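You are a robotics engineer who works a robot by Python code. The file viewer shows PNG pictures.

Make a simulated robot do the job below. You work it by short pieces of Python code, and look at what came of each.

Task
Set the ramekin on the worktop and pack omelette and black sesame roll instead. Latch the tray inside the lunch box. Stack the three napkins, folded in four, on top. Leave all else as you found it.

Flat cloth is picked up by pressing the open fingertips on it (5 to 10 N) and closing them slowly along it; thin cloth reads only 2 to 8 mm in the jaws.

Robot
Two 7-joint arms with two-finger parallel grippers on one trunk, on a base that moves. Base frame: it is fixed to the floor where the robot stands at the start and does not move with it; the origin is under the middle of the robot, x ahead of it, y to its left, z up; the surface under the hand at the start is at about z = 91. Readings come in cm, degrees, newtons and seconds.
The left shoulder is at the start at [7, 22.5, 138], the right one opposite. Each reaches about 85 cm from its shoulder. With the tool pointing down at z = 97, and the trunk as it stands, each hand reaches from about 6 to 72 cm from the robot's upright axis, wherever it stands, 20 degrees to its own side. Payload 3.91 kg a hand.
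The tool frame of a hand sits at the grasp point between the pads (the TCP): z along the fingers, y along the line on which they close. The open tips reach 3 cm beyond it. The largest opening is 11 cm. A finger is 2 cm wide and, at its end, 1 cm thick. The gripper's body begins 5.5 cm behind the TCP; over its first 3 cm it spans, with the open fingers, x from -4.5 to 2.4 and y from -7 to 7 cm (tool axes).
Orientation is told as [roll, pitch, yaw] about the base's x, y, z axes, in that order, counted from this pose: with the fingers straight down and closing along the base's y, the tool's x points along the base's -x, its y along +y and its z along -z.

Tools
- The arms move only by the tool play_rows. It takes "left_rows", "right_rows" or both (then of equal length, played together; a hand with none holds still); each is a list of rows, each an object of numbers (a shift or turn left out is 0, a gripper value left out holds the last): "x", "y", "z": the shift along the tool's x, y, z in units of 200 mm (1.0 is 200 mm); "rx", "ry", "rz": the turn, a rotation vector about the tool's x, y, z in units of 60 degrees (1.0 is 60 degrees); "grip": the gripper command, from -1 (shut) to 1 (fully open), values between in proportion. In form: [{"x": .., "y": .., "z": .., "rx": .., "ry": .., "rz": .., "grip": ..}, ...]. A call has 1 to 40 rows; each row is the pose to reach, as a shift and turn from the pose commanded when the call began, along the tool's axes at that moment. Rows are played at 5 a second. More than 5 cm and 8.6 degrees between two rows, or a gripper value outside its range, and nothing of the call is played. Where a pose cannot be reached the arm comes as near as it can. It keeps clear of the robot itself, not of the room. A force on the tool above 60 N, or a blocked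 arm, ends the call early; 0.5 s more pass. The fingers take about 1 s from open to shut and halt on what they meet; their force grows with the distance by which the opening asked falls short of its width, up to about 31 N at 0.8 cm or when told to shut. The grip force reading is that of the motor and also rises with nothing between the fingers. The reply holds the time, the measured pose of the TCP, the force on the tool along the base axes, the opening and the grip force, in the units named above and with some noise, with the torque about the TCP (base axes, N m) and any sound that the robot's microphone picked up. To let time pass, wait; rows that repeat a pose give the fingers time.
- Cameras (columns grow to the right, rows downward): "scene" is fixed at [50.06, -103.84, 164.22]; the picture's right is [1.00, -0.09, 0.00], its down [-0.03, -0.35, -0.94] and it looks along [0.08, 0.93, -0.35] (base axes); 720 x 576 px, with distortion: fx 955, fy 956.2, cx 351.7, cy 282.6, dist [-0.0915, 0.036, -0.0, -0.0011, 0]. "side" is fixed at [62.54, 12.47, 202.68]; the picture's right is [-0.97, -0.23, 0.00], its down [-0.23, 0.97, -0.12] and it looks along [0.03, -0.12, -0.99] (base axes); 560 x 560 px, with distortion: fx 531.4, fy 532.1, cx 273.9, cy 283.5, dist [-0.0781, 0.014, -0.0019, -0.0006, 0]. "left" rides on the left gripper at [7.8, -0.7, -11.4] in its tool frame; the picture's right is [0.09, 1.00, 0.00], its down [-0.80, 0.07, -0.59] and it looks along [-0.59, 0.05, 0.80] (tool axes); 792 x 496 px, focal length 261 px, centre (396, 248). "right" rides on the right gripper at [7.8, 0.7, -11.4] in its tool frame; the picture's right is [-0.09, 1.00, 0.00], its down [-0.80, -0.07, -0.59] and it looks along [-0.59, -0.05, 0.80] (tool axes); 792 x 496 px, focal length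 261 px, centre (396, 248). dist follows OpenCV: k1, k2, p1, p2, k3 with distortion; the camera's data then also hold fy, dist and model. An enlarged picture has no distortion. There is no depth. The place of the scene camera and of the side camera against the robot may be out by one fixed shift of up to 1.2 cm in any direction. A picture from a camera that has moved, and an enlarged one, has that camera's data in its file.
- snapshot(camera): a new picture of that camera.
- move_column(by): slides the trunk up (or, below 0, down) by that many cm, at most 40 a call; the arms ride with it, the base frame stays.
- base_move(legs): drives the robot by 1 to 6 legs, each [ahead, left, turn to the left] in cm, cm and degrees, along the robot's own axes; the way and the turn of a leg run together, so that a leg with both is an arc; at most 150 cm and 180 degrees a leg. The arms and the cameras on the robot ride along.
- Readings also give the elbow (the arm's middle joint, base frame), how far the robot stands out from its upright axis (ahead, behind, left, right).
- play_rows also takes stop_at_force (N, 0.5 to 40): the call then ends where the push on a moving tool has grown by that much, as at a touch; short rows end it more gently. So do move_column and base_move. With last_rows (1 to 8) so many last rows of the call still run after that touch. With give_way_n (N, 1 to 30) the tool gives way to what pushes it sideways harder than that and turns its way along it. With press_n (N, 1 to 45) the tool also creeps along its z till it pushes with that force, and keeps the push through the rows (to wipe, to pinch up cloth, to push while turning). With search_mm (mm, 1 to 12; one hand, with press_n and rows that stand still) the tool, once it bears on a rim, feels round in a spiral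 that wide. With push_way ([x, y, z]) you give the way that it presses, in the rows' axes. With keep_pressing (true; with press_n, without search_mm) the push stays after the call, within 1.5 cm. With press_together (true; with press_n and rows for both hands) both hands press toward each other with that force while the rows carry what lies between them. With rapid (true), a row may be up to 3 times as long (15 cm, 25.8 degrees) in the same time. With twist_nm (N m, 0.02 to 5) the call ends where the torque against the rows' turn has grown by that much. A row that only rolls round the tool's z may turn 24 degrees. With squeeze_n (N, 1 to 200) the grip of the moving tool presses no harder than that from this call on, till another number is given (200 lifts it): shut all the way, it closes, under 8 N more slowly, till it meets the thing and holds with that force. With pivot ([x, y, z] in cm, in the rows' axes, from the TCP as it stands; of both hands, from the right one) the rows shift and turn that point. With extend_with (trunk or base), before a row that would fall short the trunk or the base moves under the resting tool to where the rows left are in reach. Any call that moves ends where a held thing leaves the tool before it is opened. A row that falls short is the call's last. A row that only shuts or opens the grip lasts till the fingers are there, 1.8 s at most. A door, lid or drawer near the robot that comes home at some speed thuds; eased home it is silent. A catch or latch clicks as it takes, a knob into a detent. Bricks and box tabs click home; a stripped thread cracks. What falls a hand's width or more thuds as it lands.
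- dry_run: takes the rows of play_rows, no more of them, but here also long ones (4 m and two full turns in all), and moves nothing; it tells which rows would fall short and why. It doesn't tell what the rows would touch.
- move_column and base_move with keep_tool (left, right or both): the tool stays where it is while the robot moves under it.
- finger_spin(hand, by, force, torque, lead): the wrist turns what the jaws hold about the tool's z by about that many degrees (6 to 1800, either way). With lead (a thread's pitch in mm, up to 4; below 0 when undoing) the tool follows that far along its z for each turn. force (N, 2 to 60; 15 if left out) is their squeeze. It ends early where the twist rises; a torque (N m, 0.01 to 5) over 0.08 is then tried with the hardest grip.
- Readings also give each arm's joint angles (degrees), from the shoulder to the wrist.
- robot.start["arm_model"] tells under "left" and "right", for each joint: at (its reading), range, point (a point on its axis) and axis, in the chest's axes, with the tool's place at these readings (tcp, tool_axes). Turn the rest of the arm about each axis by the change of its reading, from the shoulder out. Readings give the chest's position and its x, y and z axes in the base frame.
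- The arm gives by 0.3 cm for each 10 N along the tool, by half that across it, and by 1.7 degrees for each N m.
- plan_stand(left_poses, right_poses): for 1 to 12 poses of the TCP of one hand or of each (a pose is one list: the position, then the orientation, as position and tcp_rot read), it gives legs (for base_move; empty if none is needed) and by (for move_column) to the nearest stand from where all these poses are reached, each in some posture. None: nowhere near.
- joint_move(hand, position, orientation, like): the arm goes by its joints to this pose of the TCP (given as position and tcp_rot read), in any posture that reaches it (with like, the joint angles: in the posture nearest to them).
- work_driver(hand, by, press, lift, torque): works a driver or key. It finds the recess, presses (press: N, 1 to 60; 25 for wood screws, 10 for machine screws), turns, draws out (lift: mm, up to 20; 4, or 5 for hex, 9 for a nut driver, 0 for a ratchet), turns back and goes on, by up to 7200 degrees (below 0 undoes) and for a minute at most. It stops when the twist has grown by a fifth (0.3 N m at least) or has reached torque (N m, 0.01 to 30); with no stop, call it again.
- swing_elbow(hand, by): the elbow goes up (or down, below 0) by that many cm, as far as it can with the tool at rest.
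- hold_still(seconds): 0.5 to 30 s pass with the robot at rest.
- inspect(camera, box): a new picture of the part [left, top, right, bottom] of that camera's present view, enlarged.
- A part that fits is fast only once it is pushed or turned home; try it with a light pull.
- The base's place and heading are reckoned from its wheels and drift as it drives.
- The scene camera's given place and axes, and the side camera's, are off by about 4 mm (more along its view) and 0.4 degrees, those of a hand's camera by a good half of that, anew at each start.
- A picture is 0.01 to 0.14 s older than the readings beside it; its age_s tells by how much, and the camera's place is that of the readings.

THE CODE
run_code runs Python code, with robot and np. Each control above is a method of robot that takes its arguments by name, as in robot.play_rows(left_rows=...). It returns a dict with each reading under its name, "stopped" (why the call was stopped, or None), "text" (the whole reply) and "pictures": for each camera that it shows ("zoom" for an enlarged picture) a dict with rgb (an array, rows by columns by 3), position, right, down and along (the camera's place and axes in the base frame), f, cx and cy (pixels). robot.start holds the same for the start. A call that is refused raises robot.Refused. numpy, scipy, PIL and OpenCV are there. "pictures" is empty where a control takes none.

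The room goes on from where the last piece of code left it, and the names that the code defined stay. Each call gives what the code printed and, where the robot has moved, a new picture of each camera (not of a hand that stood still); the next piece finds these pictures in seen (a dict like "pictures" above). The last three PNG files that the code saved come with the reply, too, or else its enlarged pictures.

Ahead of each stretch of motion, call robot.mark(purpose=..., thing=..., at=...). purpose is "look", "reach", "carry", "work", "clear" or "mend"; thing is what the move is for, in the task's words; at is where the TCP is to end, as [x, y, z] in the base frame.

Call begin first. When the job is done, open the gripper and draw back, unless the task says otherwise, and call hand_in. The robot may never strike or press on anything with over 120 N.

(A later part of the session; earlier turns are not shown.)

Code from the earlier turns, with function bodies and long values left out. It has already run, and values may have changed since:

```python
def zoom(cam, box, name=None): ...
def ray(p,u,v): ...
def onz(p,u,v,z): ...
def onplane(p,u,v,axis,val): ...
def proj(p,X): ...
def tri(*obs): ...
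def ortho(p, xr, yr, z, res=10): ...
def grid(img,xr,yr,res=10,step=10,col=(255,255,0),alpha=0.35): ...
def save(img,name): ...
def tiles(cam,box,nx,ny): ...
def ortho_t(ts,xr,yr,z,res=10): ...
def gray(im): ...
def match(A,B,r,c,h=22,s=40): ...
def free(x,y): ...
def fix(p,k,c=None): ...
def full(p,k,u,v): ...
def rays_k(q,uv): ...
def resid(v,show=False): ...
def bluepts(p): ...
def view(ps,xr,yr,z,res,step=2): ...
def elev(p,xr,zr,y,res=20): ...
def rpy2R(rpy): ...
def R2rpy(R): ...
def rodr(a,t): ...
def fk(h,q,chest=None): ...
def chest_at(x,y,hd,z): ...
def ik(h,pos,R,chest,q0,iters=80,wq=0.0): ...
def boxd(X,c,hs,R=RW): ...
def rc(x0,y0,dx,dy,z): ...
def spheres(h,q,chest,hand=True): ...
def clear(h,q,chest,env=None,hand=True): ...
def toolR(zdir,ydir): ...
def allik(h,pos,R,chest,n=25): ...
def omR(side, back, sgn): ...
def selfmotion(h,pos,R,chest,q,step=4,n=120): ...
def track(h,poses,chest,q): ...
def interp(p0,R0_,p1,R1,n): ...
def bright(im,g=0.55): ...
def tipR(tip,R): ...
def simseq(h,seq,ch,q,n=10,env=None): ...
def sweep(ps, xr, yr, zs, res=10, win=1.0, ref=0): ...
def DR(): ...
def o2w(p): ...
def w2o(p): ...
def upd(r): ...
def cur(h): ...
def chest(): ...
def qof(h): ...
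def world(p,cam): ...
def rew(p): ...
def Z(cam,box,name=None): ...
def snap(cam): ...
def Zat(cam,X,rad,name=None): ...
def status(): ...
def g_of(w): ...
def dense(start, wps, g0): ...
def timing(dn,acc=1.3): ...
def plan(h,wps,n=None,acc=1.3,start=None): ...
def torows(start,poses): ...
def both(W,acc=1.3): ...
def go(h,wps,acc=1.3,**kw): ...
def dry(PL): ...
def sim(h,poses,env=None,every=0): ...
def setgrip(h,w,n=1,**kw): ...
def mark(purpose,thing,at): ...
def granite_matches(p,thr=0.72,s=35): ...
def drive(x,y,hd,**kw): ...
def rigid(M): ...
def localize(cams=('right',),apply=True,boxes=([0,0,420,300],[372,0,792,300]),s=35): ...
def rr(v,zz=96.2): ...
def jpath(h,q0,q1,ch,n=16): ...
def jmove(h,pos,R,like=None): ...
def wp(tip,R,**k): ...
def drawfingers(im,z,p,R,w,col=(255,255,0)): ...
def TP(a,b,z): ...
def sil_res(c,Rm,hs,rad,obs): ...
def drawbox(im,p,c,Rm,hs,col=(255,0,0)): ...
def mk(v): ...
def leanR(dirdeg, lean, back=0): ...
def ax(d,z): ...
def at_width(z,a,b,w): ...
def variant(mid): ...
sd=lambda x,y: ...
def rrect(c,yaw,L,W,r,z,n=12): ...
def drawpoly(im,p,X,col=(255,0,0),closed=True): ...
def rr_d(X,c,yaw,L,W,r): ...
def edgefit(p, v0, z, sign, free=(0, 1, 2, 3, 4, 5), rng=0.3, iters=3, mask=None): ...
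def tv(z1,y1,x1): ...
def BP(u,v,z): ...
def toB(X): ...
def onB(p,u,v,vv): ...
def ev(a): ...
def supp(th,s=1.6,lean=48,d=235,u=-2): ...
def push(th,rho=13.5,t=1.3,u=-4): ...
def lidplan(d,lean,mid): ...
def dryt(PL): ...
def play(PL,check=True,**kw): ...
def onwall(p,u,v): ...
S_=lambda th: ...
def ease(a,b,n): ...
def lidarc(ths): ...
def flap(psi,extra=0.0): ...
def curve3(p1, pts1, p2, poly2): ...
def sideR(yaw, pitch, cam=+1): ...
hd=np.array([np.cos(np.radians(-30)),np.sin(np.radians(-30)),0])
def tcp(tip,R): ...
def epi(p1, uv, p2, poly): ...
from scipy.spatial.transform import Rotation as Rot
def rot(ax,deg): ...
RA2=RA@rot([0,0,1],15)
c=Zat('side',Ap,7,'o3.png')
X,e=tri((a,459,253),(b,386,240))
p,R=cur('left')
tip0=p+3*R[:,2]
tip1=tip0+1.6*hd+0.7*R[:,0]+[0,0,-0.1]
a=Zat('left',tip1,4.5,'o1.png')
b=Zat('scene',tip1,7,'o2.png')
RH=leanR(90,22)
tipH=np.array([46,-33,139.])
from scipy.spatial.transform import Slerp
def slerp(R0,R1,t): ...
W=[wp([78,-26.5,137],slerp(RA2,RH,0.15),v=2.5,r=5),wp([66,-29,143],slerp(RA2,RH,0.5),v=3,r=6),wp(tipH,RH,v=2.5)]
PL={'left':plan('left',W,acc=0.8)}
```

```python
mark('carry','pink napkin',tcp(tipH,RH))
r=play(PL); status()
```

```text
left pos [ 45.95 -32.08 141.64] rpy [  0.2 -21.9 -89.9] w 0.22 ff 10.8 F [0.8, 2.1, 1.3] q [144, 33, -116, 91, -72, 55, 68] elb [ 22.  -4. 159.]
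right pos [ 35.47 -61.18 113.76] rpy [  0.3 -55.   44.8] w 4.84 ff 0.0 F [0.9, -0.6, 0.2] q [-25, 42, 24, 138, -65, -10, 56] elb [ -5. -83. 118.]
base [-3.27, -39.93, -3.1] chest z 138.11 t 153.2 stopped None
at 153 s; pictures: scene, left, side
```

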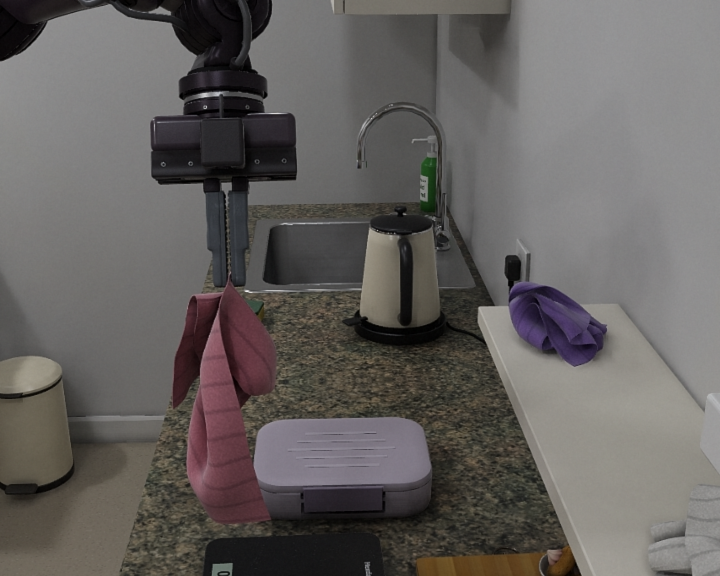

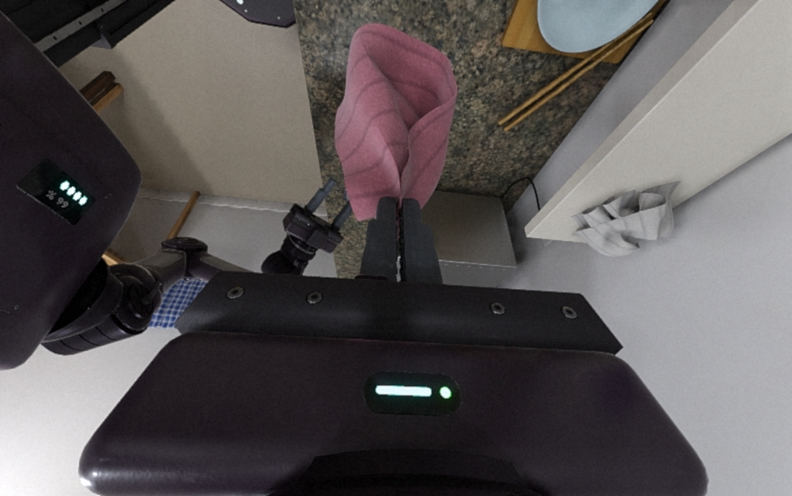

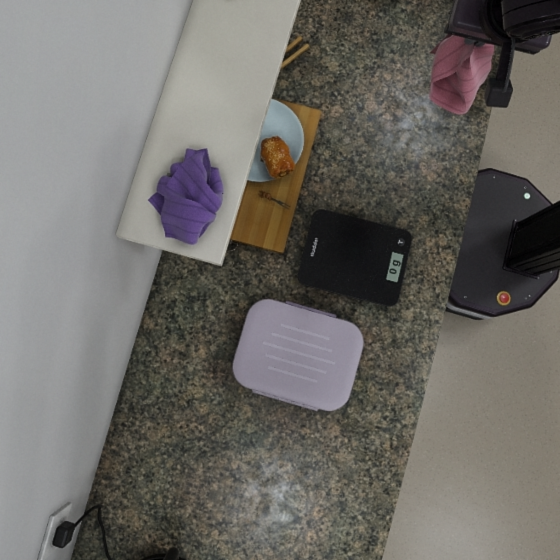

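```python
X=[46,-33,129]
a=Zat('scene',X,14,'o1.png'); b=Zat('side',[46,-30,132],13,'o2.png'); c=Z('left',[270,0,530,250],'o3.png')
```

```text
at 155 s; pictures: 389_zoom.png, 391_zoom.png, 392_zoom.png
```

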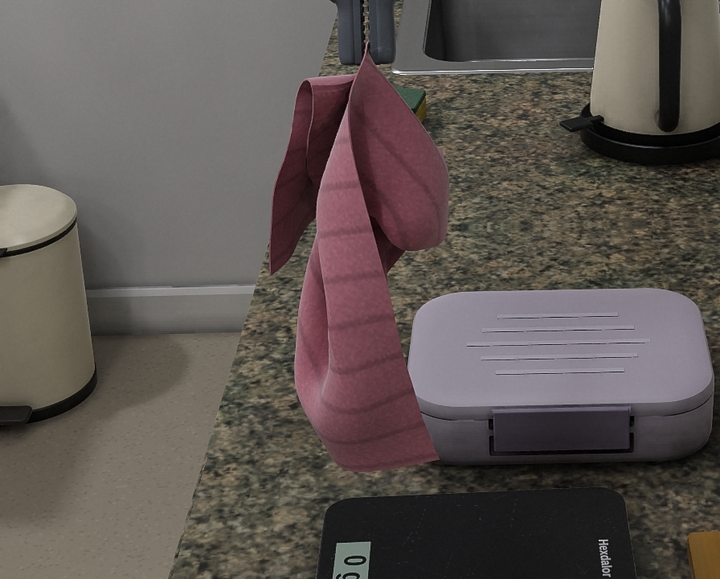

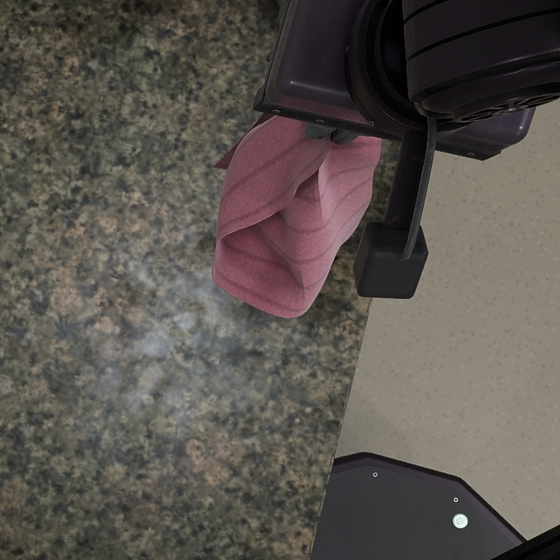

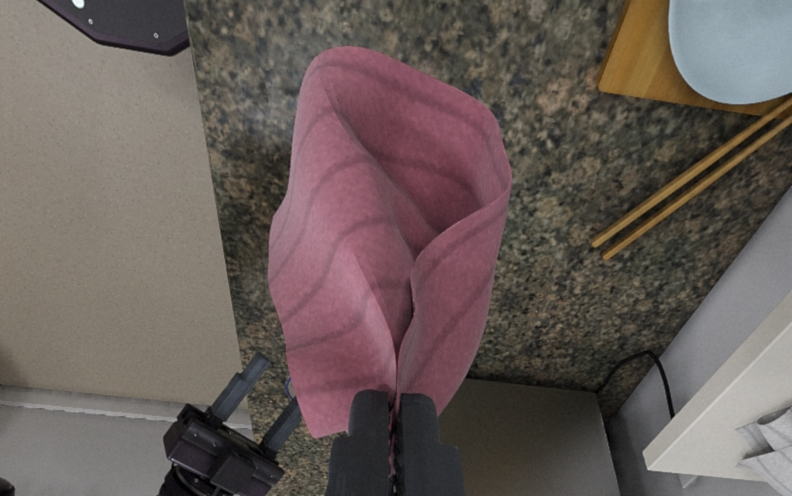

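```python
print('B',tri((a,439,461),(b,215,167)))
b2=Zat('side',[48,-37,122],7,'o1.png')
a2=Zat('scene',[47,-37,122],7,'o2.png')
d=snap('right'); save(d['rgb'],'o3.png')
print(proj(c,tri((a,439,461),(b,215,167))[0]))
```

```text
B (array([ 48.46, -39.83, 122.02]), array([0.06, 0.06]))
[[429.73 275.9 ]]
at 155 s; pictures: o3.png
```

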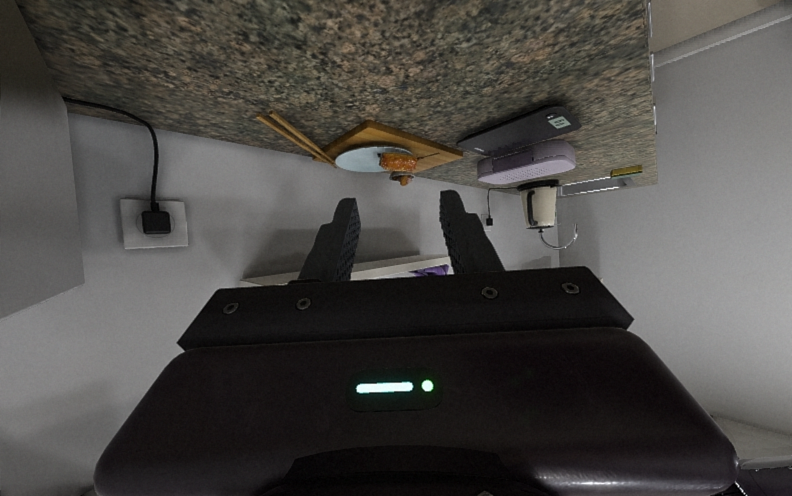

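```python
save(b2['rgb'],'o1.png'); save(a2['rgb'],'o2.png')
```

```text
at 155 s; pictures: o1.png, o2.png
```

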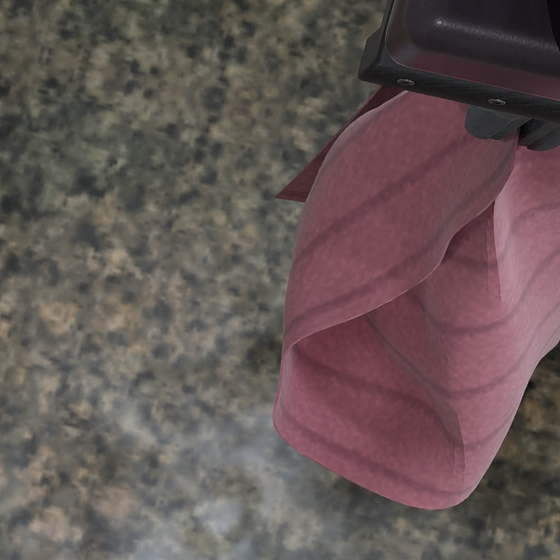

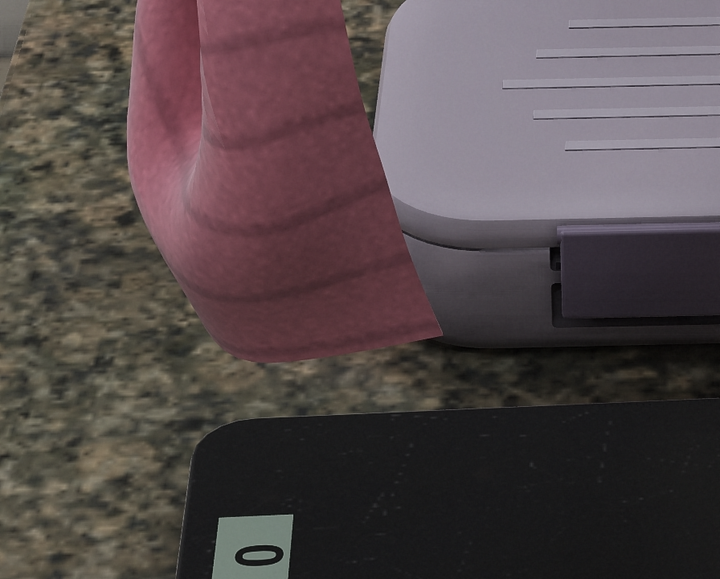

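```python
print(ray(a2,442,333))
def rdir(p,u,v):
    d=np.array(p['along'])+np.array(p['right'])*(u-p['cx'])/p['f']+np.array(p['down'])*(v-p['cy'])/p['f']
    return d/np.linalg.norm(d)
def linedir(p1,s1,p2,s2):
    n1=np.cross(rdir(p1,*s1[0]),rdir(p1,*s1[1])); n2=np.cross(rdir(p2,*s2[0]),rdir(p2,*s2[1]))
    n1/=np.linalg.norm(n1); n2/=np.linalg.norm(n2)
    d=np.cross(n1,n2); s=np.linalg.norm(d); d/=s
    if d@(rdir(p1,*s1[1])-rdir(p1,*s1[0]))<0: d=-d
    return d,s
B,e=tri((a2,442,333),(b2,275,197)); print(B,e)
e1=linedir(a2,[(442,333),(390,200)],b2,[(275,197),(320,152)]); e2=linedir(a2,[(442,333),(350,353)],b2,[(275,197),(305,203)])
print(e1,e2,np.degrees(np.arccos(e1[0]@e2[0])))
print('n',np.cross(e1[0],e2[0]))
for uv in [(300,172),(330,140),(355,113),(381,86)]:
    print(epi(b2,uv,a,[(439,461),(420,410),(405,360),(392,310),(380,260),(368,210),(357,170),(350,110)]))
```

```text
(array([  49.82, -103.38,  165.34]), array([-0.02,  0.83, -0.56]))
[ 48.55 -39.74 122.11] [0.03 0.03]
(array([-0.26, -0.09,  0.96]), np.float64(0.6760228461676753)) (array([-0.99, -0.1 , -0.12]), np.float64(0.9996179466319797)) 81.59208529175208
n [ 0.11 -0.98 -0.06]
(array([ 48.18, -39.95, 123.34]), np.float64(0.0), array([430.45, 438.05]))
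(array([ 47.77, -40.14, 124.96]), np.float64(0.0), array([420., 410.]))
(array([ 47.47, -40.19, 126.42]), np.float64(0.01), array([411.75, 382.5 ]))
(array([ 47.17, -40.22, 127.86]), np.float64(0.0), array([403.7, 355. ]))
at 155 s; pictures: none, as the robot has not moved
```

```python
for uv in [(270,274),(305,80),(312,85)]:
    print(uv,tri((a,*uv),(c,315,437)))
# epipolar line of the scene corner in the left picture
o=np.array(a['position']); d=rdir(a,270,274)
im=np.ascontiguousarray(c['rgb']).copy()
import cv2
for y in range(-44,-20,2):
    X=o+d*(y-o[1])/d[1]; u=proj(c,X)[0]; cv2.circle(im,(int(u[0]),int(u[1])),3,(255,255,0),-1); cv2.putText(im,str(y),(int(u[0])-45,int(u[1])),0,0.45,(255,255,0),1)
save(im,'o1.png')
a3=Zat('scene',[43,-35,134],6); save(a3['rgb'],'o2.png')
```

```text
(270, 274) (array([ 42.27, -42.04, 133.03]), array([0.39, 0.39]))
(305, 80) (array([ 43.34, -34.48, 138.74]), array([0.19, 0.19]))
(312, 85) (array([ 43.48, -34.65, 138.58]), array([0.03, 0.03]))
at 155 s; pictures: o1.png, o2.png
```

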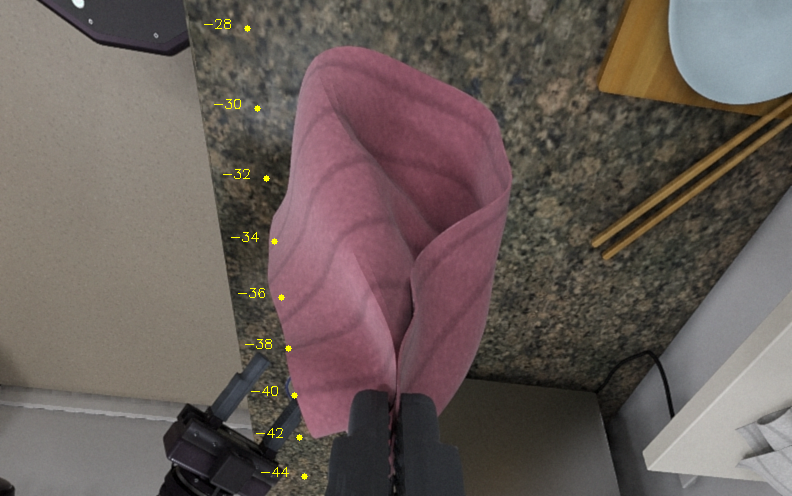

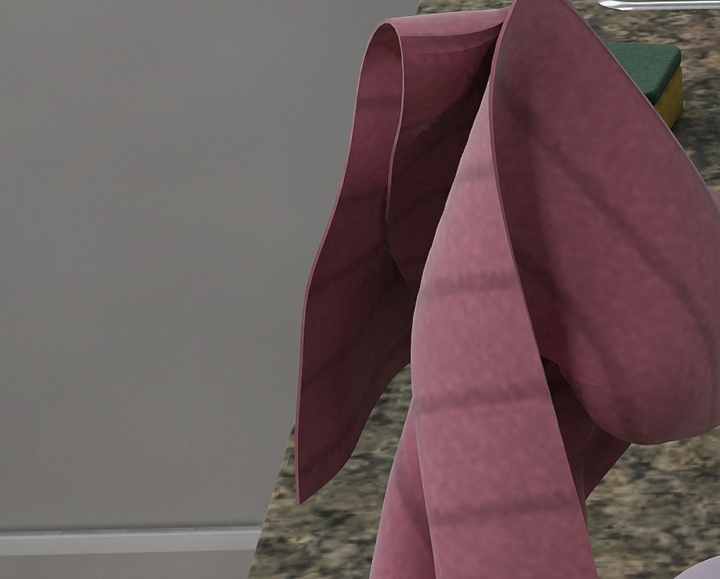

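```python
o=np.array(a3['position']); d=rdir(a3,299,503)
Cg=o+d*(-33.5-o[1])/d[1]; print(Cg)
RC=leanR(265,100); print(RC.round(2))
preC=Cg+[0,0,1.2]-6.5*RC[:,2]
PL={'right':plan('right',[wp(preC,RC,w=3.0,v=3.5)])}
sim('right',PL['right'],every=4)
mark('reach','pink napkin',tcp(Cg,RC))
r=play(PL); status()
c1=Zat('right',Cg+[0,0,2],8); save(c1['rgb'],'o1.png'); a4=Zat('scene',Cg+[1,0,3],7); save(a4['rgb'],'o2.png')
```

```text
[ 40.82 -33.5  128.58]
[[ 0.02 -1.    0.09]
 [ 0.17  0.09  0.98]
 [-0.98 -0.    0.17]]
0 [ 35.6 -60.6 114.2] [-23.  42.  24. 138. -65.  -8.  57.] 0.0 (13.2, 'micro', 'body')
4 [ 37.5 -52.9 120.2] [ -8.  39.  10. 131. -62.   8.  53.] 0.0 (15.0, 'micro', 'body')
8 [ 39.6 -44.6 126.7] [ 11.  29.  -8. 118. -60.  22.  46.] 0.0 (12.2, 'micro', 'j5')
sim right 11 rows; end q [ 15.  26. -11. 115. -60.  25.  44.] maxerr 0.02 clear (11.4, 'micro', 'j5', 10)
left pos [ 45.94 -32.   141.66] rpy [  0.2 -22.  -90. ] w 0.22 ff 10.3 F [0.1, 1.8, 0.7] q [145, 33, -116, 91, -72, 55, 68] elb [ 22.  -4. 159.]
right pos [ 39.94 -42.72 128.19] rpy [179.5 -80.2 -94.4] w 3.04 ff 0.1 F [-0.8, 1.5, 1.2] q [15, 26, -11, 115, -60, 25, 44] elb [ 11. -76. 112.]
base [-3.27, -39.93, -3.1] chest z 138.11 t 157.5 stopped None
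at 157 s; pictures: scene, right, side, o1.png, o2.png
```

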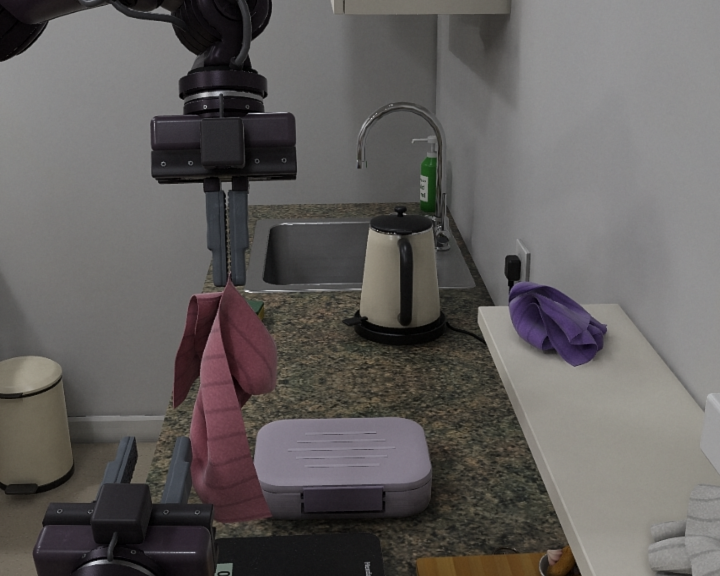

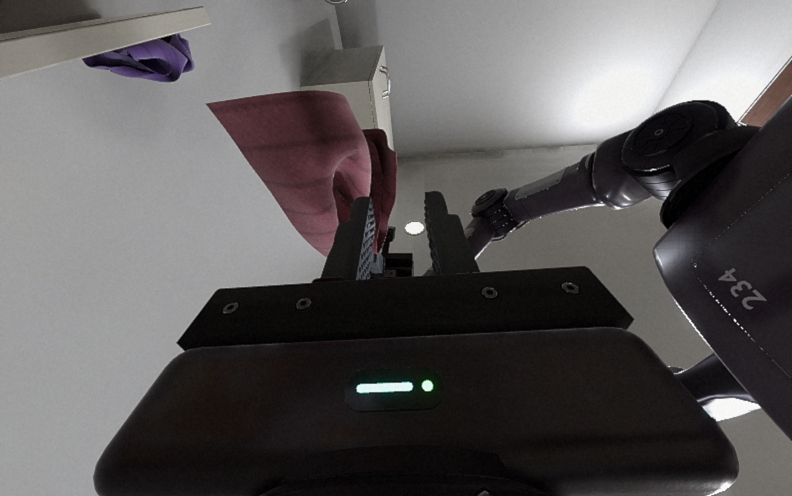

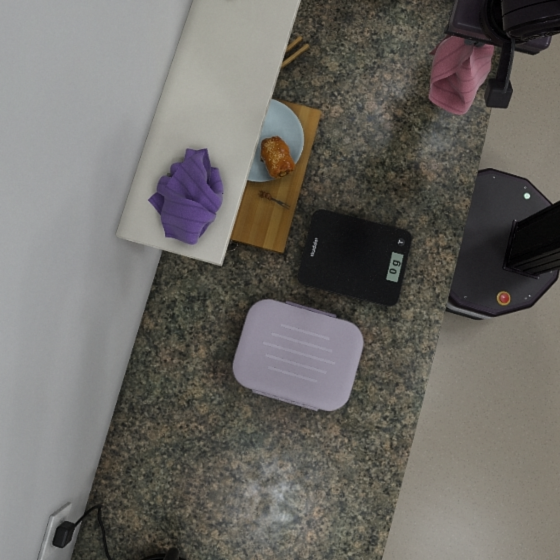

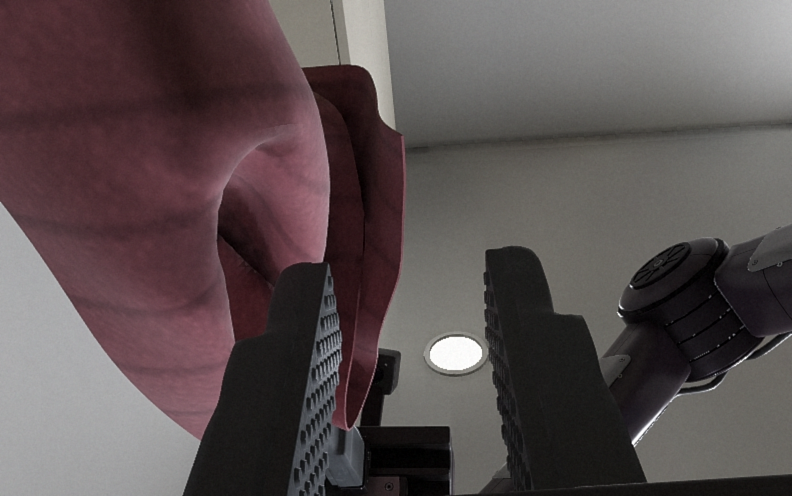

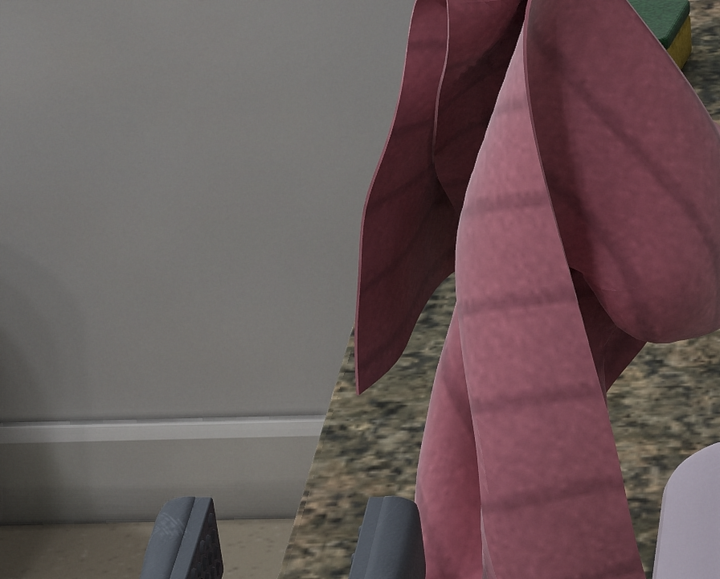

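```python
C2,e=tri((c1,404,136),(a4,358,393)); print(C2,e)
for uv in [(404,200),(400,270),(385,320),(370,385)]:
    print('up edge',epi(c1,uv,a4,[(358,393),(357,320),(361,230),(372,190),(392,135),(402,60),(416,0)])[:2])
for uv in [(385,125),(378,105),(374,80),(360,66),(330,66)]:
    print('other edge',epi(c1,uv,a4,[(358,393),(380,374),(400,357),(420,315),(435,287),(455,268)])[:2])
for uv in [(329,200),(322,130),(305,85),(280,20)]:
    print('strip silh',epi(c1,uv,a4,[(460,290),(440,350),(425,430),(415,500),(415,578)])[:2])
p,R=cur('right'); print(R.T@(C2-p))
```

```text
[ 40.74 -33.06 128.4 ] [0.03 0.03]
up edge (array([ 40.89, -33.  , 130.39]), np.float64(0.0))
up edge (array([ 41.16, -33.51, 132.49]), np.float64(0.0))
up edge (array([ 41.32, -36.46, 132.01]), np.float64(0.0))
up edge (array([ 41.55, -38.66, 132.34]), np.float64(0.0))
other edge (array([ 41.32, -32.16, 128.5 ]), np.float64(0.0))
other edge (array([ 41.61, -31.11, 128.4 ]), np.float64(0.0))
other edge (array([ 41.91, -29.24, 128.46]), np.float64(0.0))
other edge (array([ 42.57, -27.53, 128.7 ]), np.float64(0.0))
other edge (array([ 43.04, -27.81, 128.67]), np.float64(0.48))
strip silh (array([ 42.44, -35.81, 128.63]), np.float64(0.0))
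strip silh (array([ 42.17, -36.43, 126.49]), np.float64(0.01))
strip silh (array([ 42.24, -36.37, 125.53]), np.float64(0.15))
strip silh (array([ 42.45, -35.25, 124.7 ]), np.float64(0.53))
[1.44 0.03 9.59]
at 157 s; pictures: none, as the robot has not moved
```

```python
RC=leanR(251,100); zc=RC[:,2]; 
tipC=C2+2.6*np.array([0.31,0.95,0])+[0,0,1.2]+0.25*RC[:,1]
print(tipC,RC[:,1].round(2))
PL={'right':plan('right',[wp(tipC-7*zc,RC,w=2.0,v=1.2,r=1),wp(tipC,RC,w=2.0,v=1.2)])}
sim('right',PL['right'])
r=play(PL); status()
c1=Zat('right',tipC,5); save(c1['rgb'],'o1.png'); a4=Zat('scene',tipC+[0,0,2],7); save(a4['rgb'],'o2.png')
```

```text
[ 41.31 -30.51 129.6 ] [-0.95  0.33 -0.  ]
sim right 10 rows; end q [ 11.  13. -22. 121. -46.  -2.  38.] maxerr 0.02 clear (13.0, 'micro', 'j5', 0)
left pos [ 45.98 -31.91 141.64] rpy [  0.2 -22.  -90. ] w 0.22 ff 10.8 F [1.1, 2.0, 1.3] q [145, 33, -116, 91, -72, 55, 68] elb [ 22.  -4. 159.]
right pos [ 40.46 -33.4  129.09] rpy [-179.7  -79.9 -109.3] w 2.11 ff 0.1 F [1.0, 2.2, 2.7] q [11, 13, -22, 121, -46, -2, 38] elb [ 10. -69. 110.]
base [-3.27, -39.93, -3.1] chest z 138.03 t 160.5 stopped None
at 161 s; pictures: scene, right, side, o1.png, o2.png
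```

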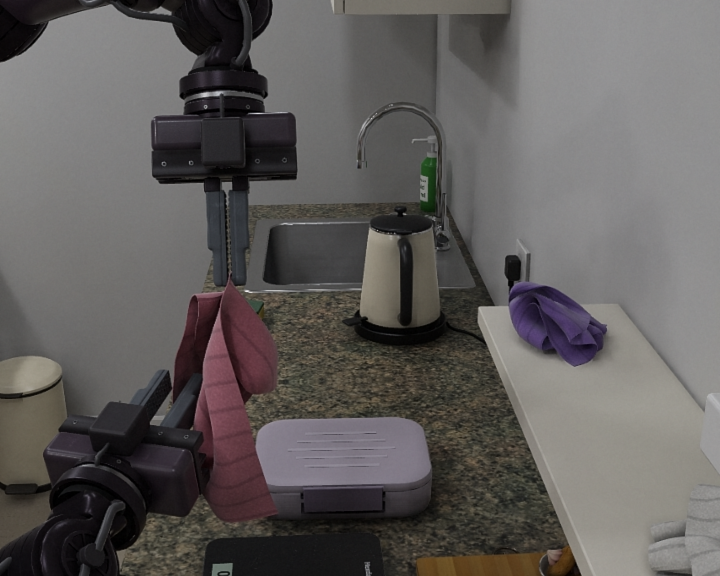

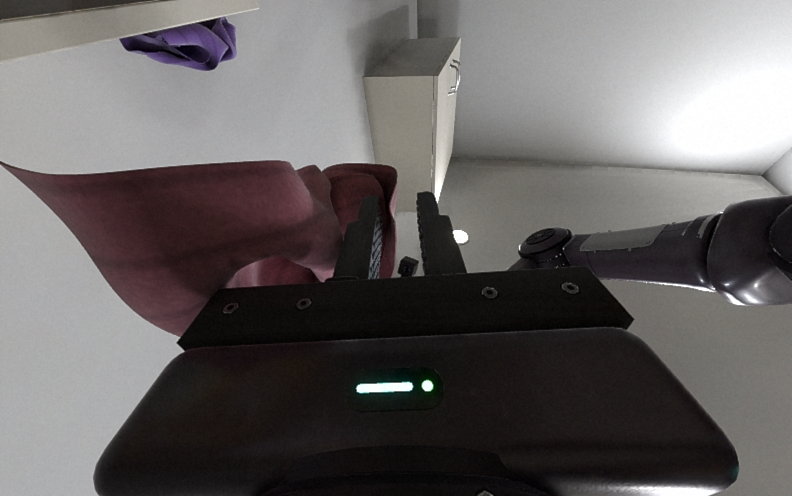

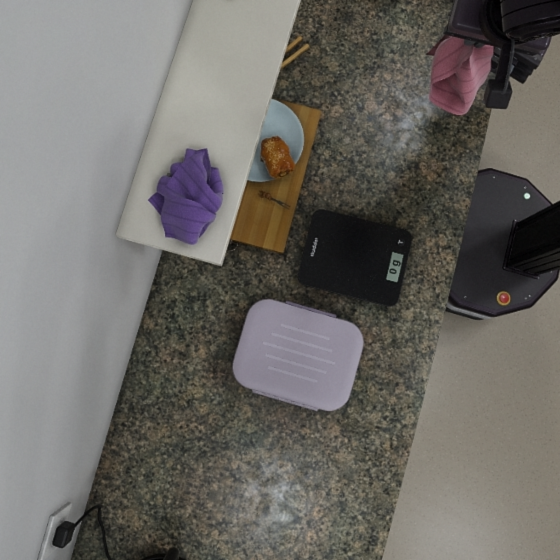

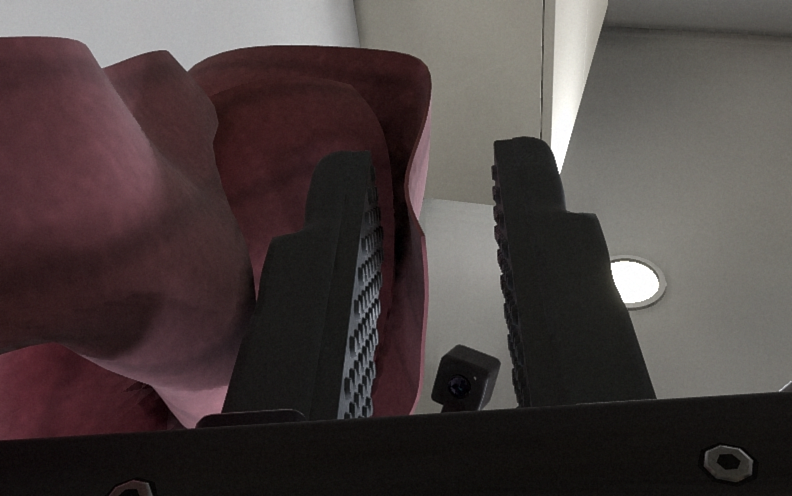

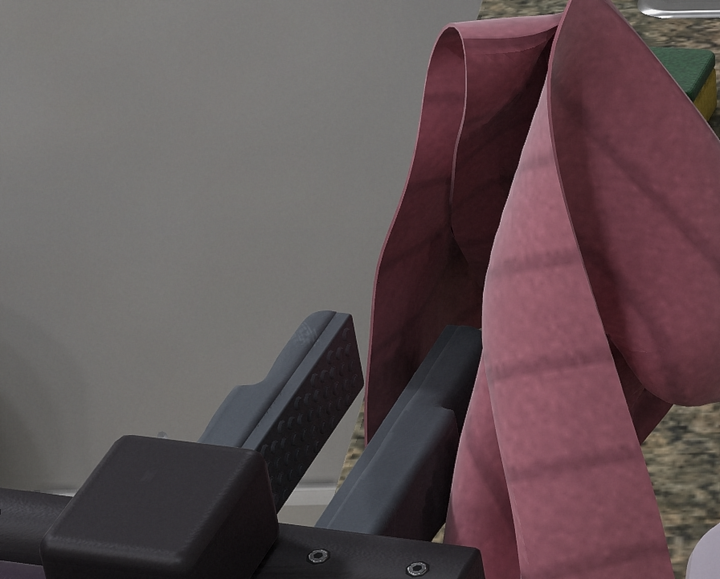

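```python
tipC2=tipC+0.7*RC[:,1]
r=go('right',[wp(tipC2,RC,w=1.3,v=0.4)])
r=setgrip('right',0,n=1); status()
c1=Zat('right',tipC,5); save(c1['rgb'],'o1.png'); a4=Zat('scene',tipC+[0,0,2],7); save(a4['rgb'],'o2.png')
```

```text
left pos [ 45.96 -31.92 141.62] rpy [  0.2 -22.  -90. ] w 0.22 ff 11.1 F [0.8, 2.3, 1.1] q [145, 33, -116, 91, -72, 55, 68] elb [ 22.  -4. 159.]
right pos [ 39.66 -33.05 129.07] rpy [ 179.5  -79.9 -108.6] w 0.17 ff 30.8 F [2.6, 1.1, 2.7] q [10, 13, -22, 123, -45, -3, 37] elb [  9. -69. 109.]
base [-3.27, -39.93, -3.1] chest z 138.03 t 162.4 stopped None
at 163 s; pictures: scene, right, side, o1.png, o2.png
```

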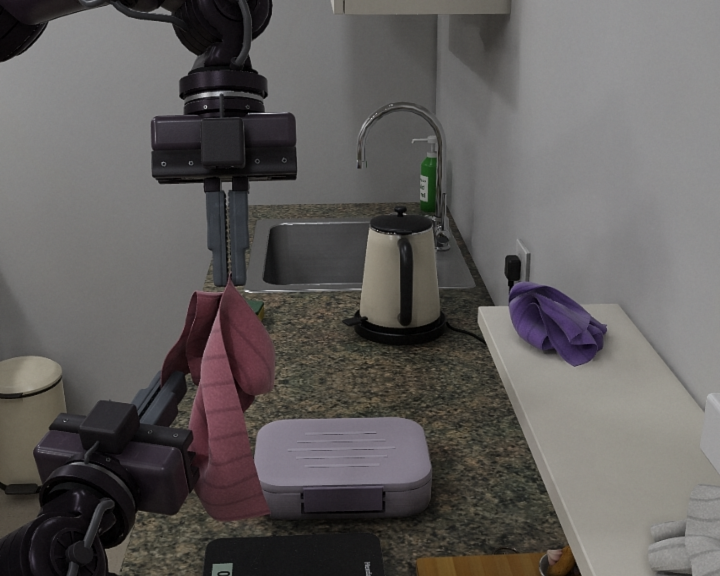

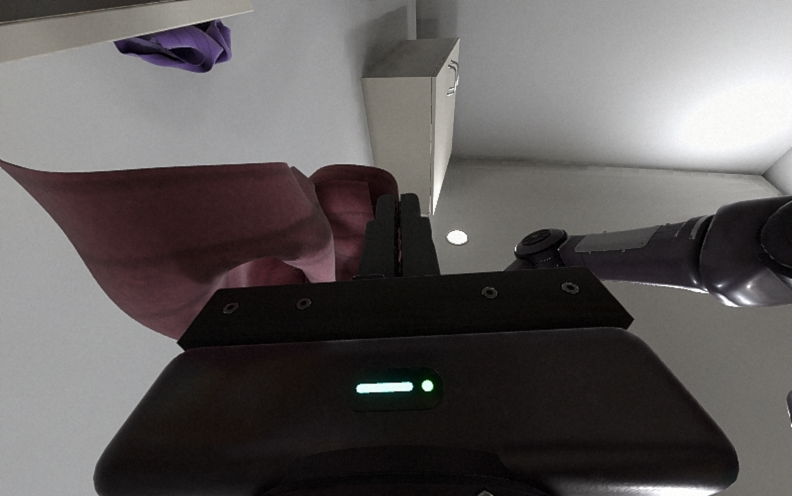

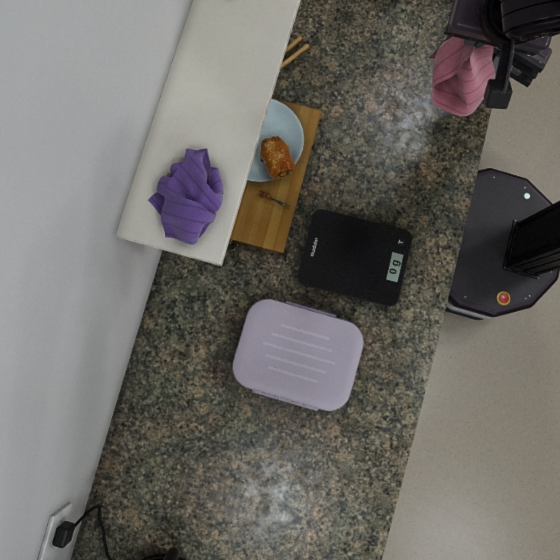

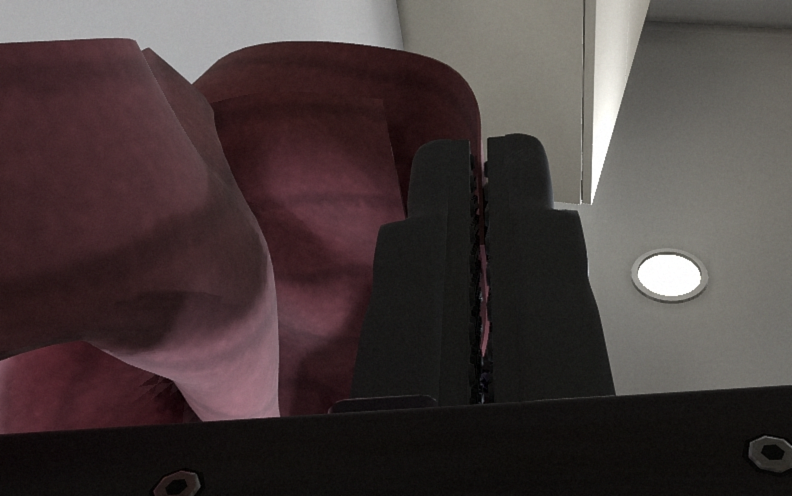

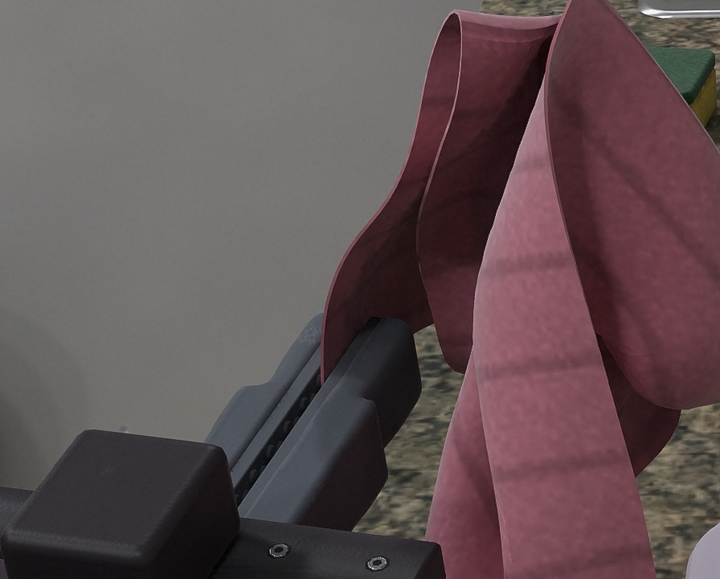

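```python
for j in robot.start['arm_model']['right'] if isinstance(robot.start['arm_model']['right'],list) else [robot.start['arm_model']['right']]:
    print(str(j)[:900])
pL,RL=cur('left'); tL=pL+3*RL[:,2]
pR,RR=cur('right'); tR=pR+3*RR[:,2]
WL=[wp(tL+[0,5,2],leanR(90,28),w=3,v=2,r=3),wp([46,-17,131],leanR(90,55),w=3,v=2.5)]
WR=[wp(tR+[0.5,-6,1],leanR(255,85),w=0,v=2,r=3),wp([44,-41,141],leanR(270,15),w=0,v=2.5)]
PL=both({'left':WL,'right':WR})
sim('left',PL['left']); sim('right',PL['right'],every=4); print(dryt(PL))
```

```text
{'at': [-24.04, 143.41, 46.94, 106.61, -81.77, 47.28, 143.47], 'range': [[-66.0, 170.0], [-23.0, 147.0], [-147.0, 147.0], [2.0, 144.0], [-84.0, 84.0], [-115.0, 115.0], [-172.0, 172.0]], 'point': [[6.54, -15.44, 0.05], [6.54, -22.44, 0.05], [9.47, -27.8, 6.66], [17.88, -39.14, 22.33], [38.18, -19.06, 21.16], [42.64, -22.35, 16.11], [42.68, -22.35, 10.61]], 'axis': [[0.0, -1.0, 0.0005], [-0.9146, 0.0002, 0.4043], [0.3246, -0.5958, 0.7346], [-0.5037, 0.5484, 0.6674], [0.54, -0.4032, 0.7389], [0.5953, 0.8035, 0.0034], [0.0069, -0.0009, -1.0]], 'slides': [False, False, False, False, False, False, False], 'tcp': [42.78, -22.37, -2.89], 'tool_axes': [[-1.0, 0.0, -0.0069], [0.0, 1.0, -0.0009], [0.0069, -0.0009, -1.0]]}
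sim left 14 rows; end q [ 138.   74. -126.   96.  -63.   62.   45.] maxerr 0.01 clear (23.5, 'shelf', 'body', 13)
0 [ 39.8 -34.  129.4] [ 12.  15. -21. 124. -48.  -4.  41.] 0.0 (19.1, 'top', 'upper')
4 [ 40.9 -39.6 133. ] [ 40.  26. -17. 121. -74.  -2.  70.] 0.0 (19.0, 'micro', 'fore')
8 [ 42.4 -40.6 138.3] [ 89.  32. -49. 104. -84.  17.  81.] 0.0 (22.2, 'micro', 'upper')
12 [ 43.9 -41.7 143.4] [ 138.   15. -101.   78.  -84.   53.   66.] 0.0 (28.5, 'upper', 'cam')
sim right 14 rows; end q [ 141.   11. -107.   75.  -84.   57.   63.] maxerr 0.02 clear (17.5, 'micro', 'upper', 6)
every row is in reach
at 163 s; pictures: scene, side
```

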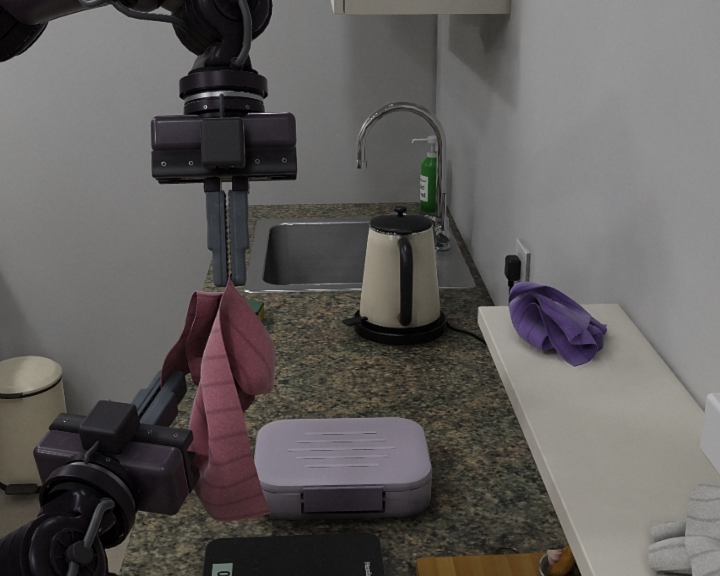

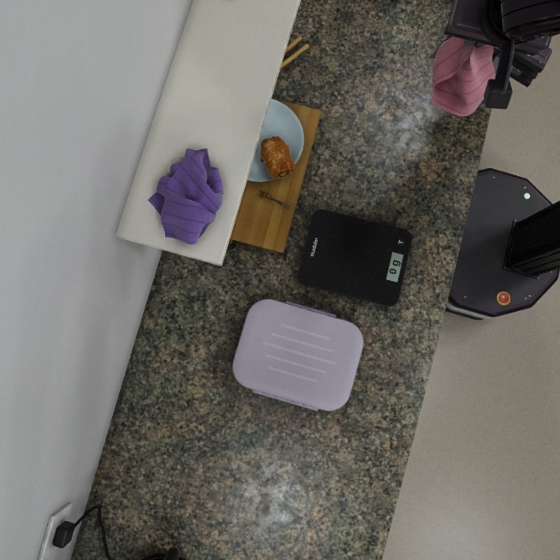

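```python
mark('mend','pink napkin',[44,-42,141])
r=setgrip('left',3,n=1)
def leanT(dirdeg,lean,tilt,roll=0):
    # leanR, then tipped about the world y axis so that the wrist comes toward the robot
    return rot([0,1,0],-tilt)@leanR(dirdeg,lean)@rot([0,0,1],roll)
print(leanT(270,25,10)[:,2].round(2))
WR=[wp(tR+[0.5,-6,1],leanR(255,85),w=0,v=2,r=3),wp([45,-41,139],leanT(270,25,8),w=0,v=2.5,a=6)]
PL=both({'left':WL,'right':WR})
sim('right',PL['right'])
r=play(PL); status()
```

```text
[ 0.16  0.42 -0.89]
sim right 15 rows; end q [123.  26. -82.  89. -84.  33.  70.] maxerr 0.01 clear (17.6, 'micro', 'upper', 7)
left pos [ 45.97 -14.5  132.67] rpy [ -0.1 -54.9 -89.8] w 3.02 ff 0.1 F [0.4, 2.3, 3.5] q [137, 74, -124, 96, -64, 61, 44] elb [ 14.  10. 144.]
right pos [ 44.56 -42.25 141.73] rpy [ -8.8 -25.   93.7] w 0.17 ff 30.9 F [0.4, 0.3, -0.1] q [123, 26, -82, 89, -84, 33, 70] elb [ 25. -76. 153.]
base [-3.27, -39.93, -3.1] chest z 137.99 t 169.4 stopped None
at 170 s; pictures: scene, right, left, side
```

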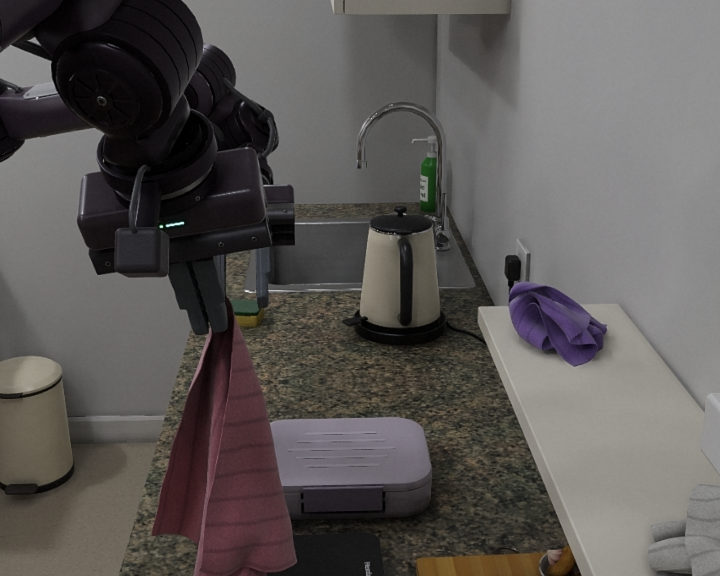

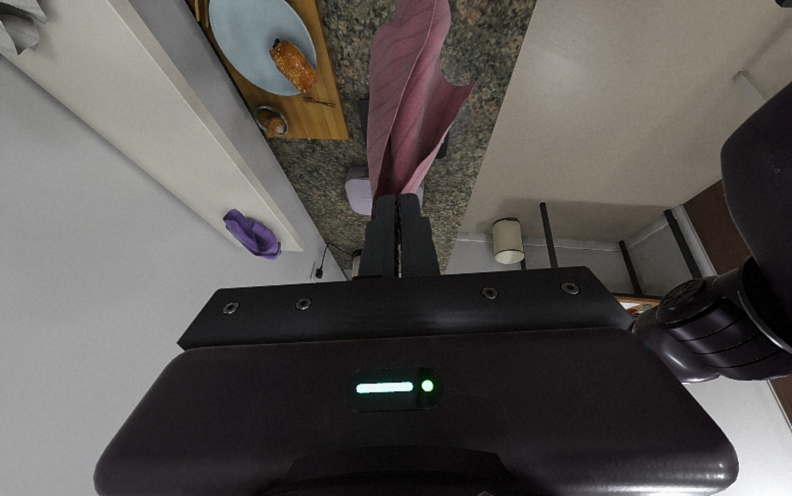

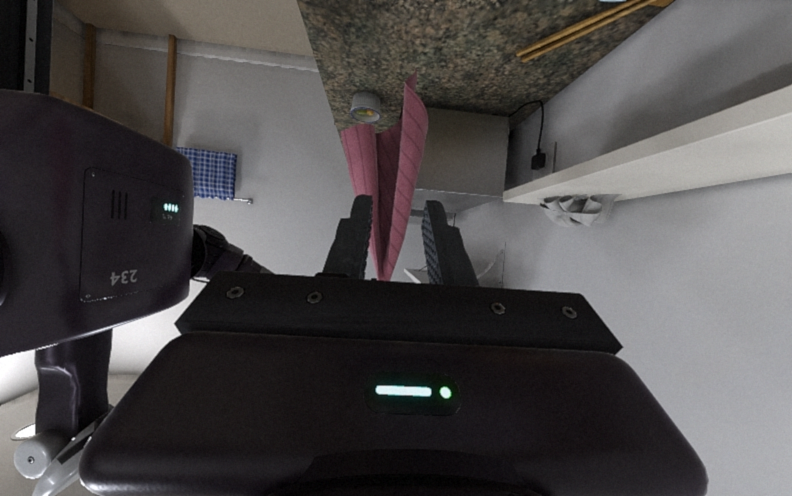

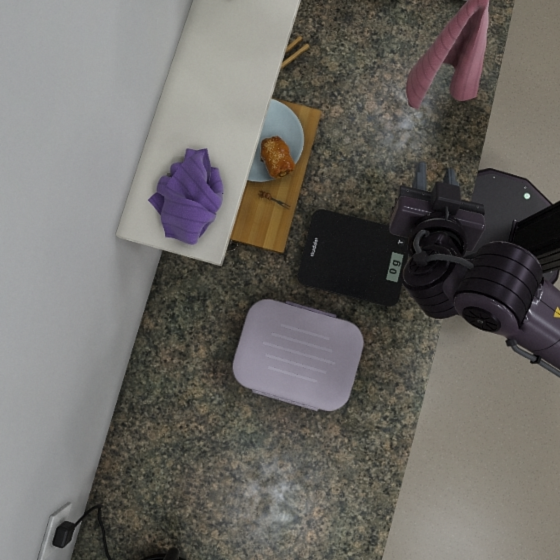

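```python
X=[43,-38,120]
a=Zat('scene',[43,-38,124],10); b=Zat('side',X,11); c=Z('left',[290,55,490,180]); d=Z('right',[320,0,520,125])
save(np.hstack([cv2.resize(a['rgb'],(696,560)),b['rgb']]),'o1.png'); save(c['rgb'],'o2.png'); save(d['rgb'],'o3.png')
print(a['rgb'].shape,b['rgb'].shape)
```

```text
(579, 720, 3) (560, 560, 3)
at 172 s; pictures: o1.png, o2.png, o3.png
```

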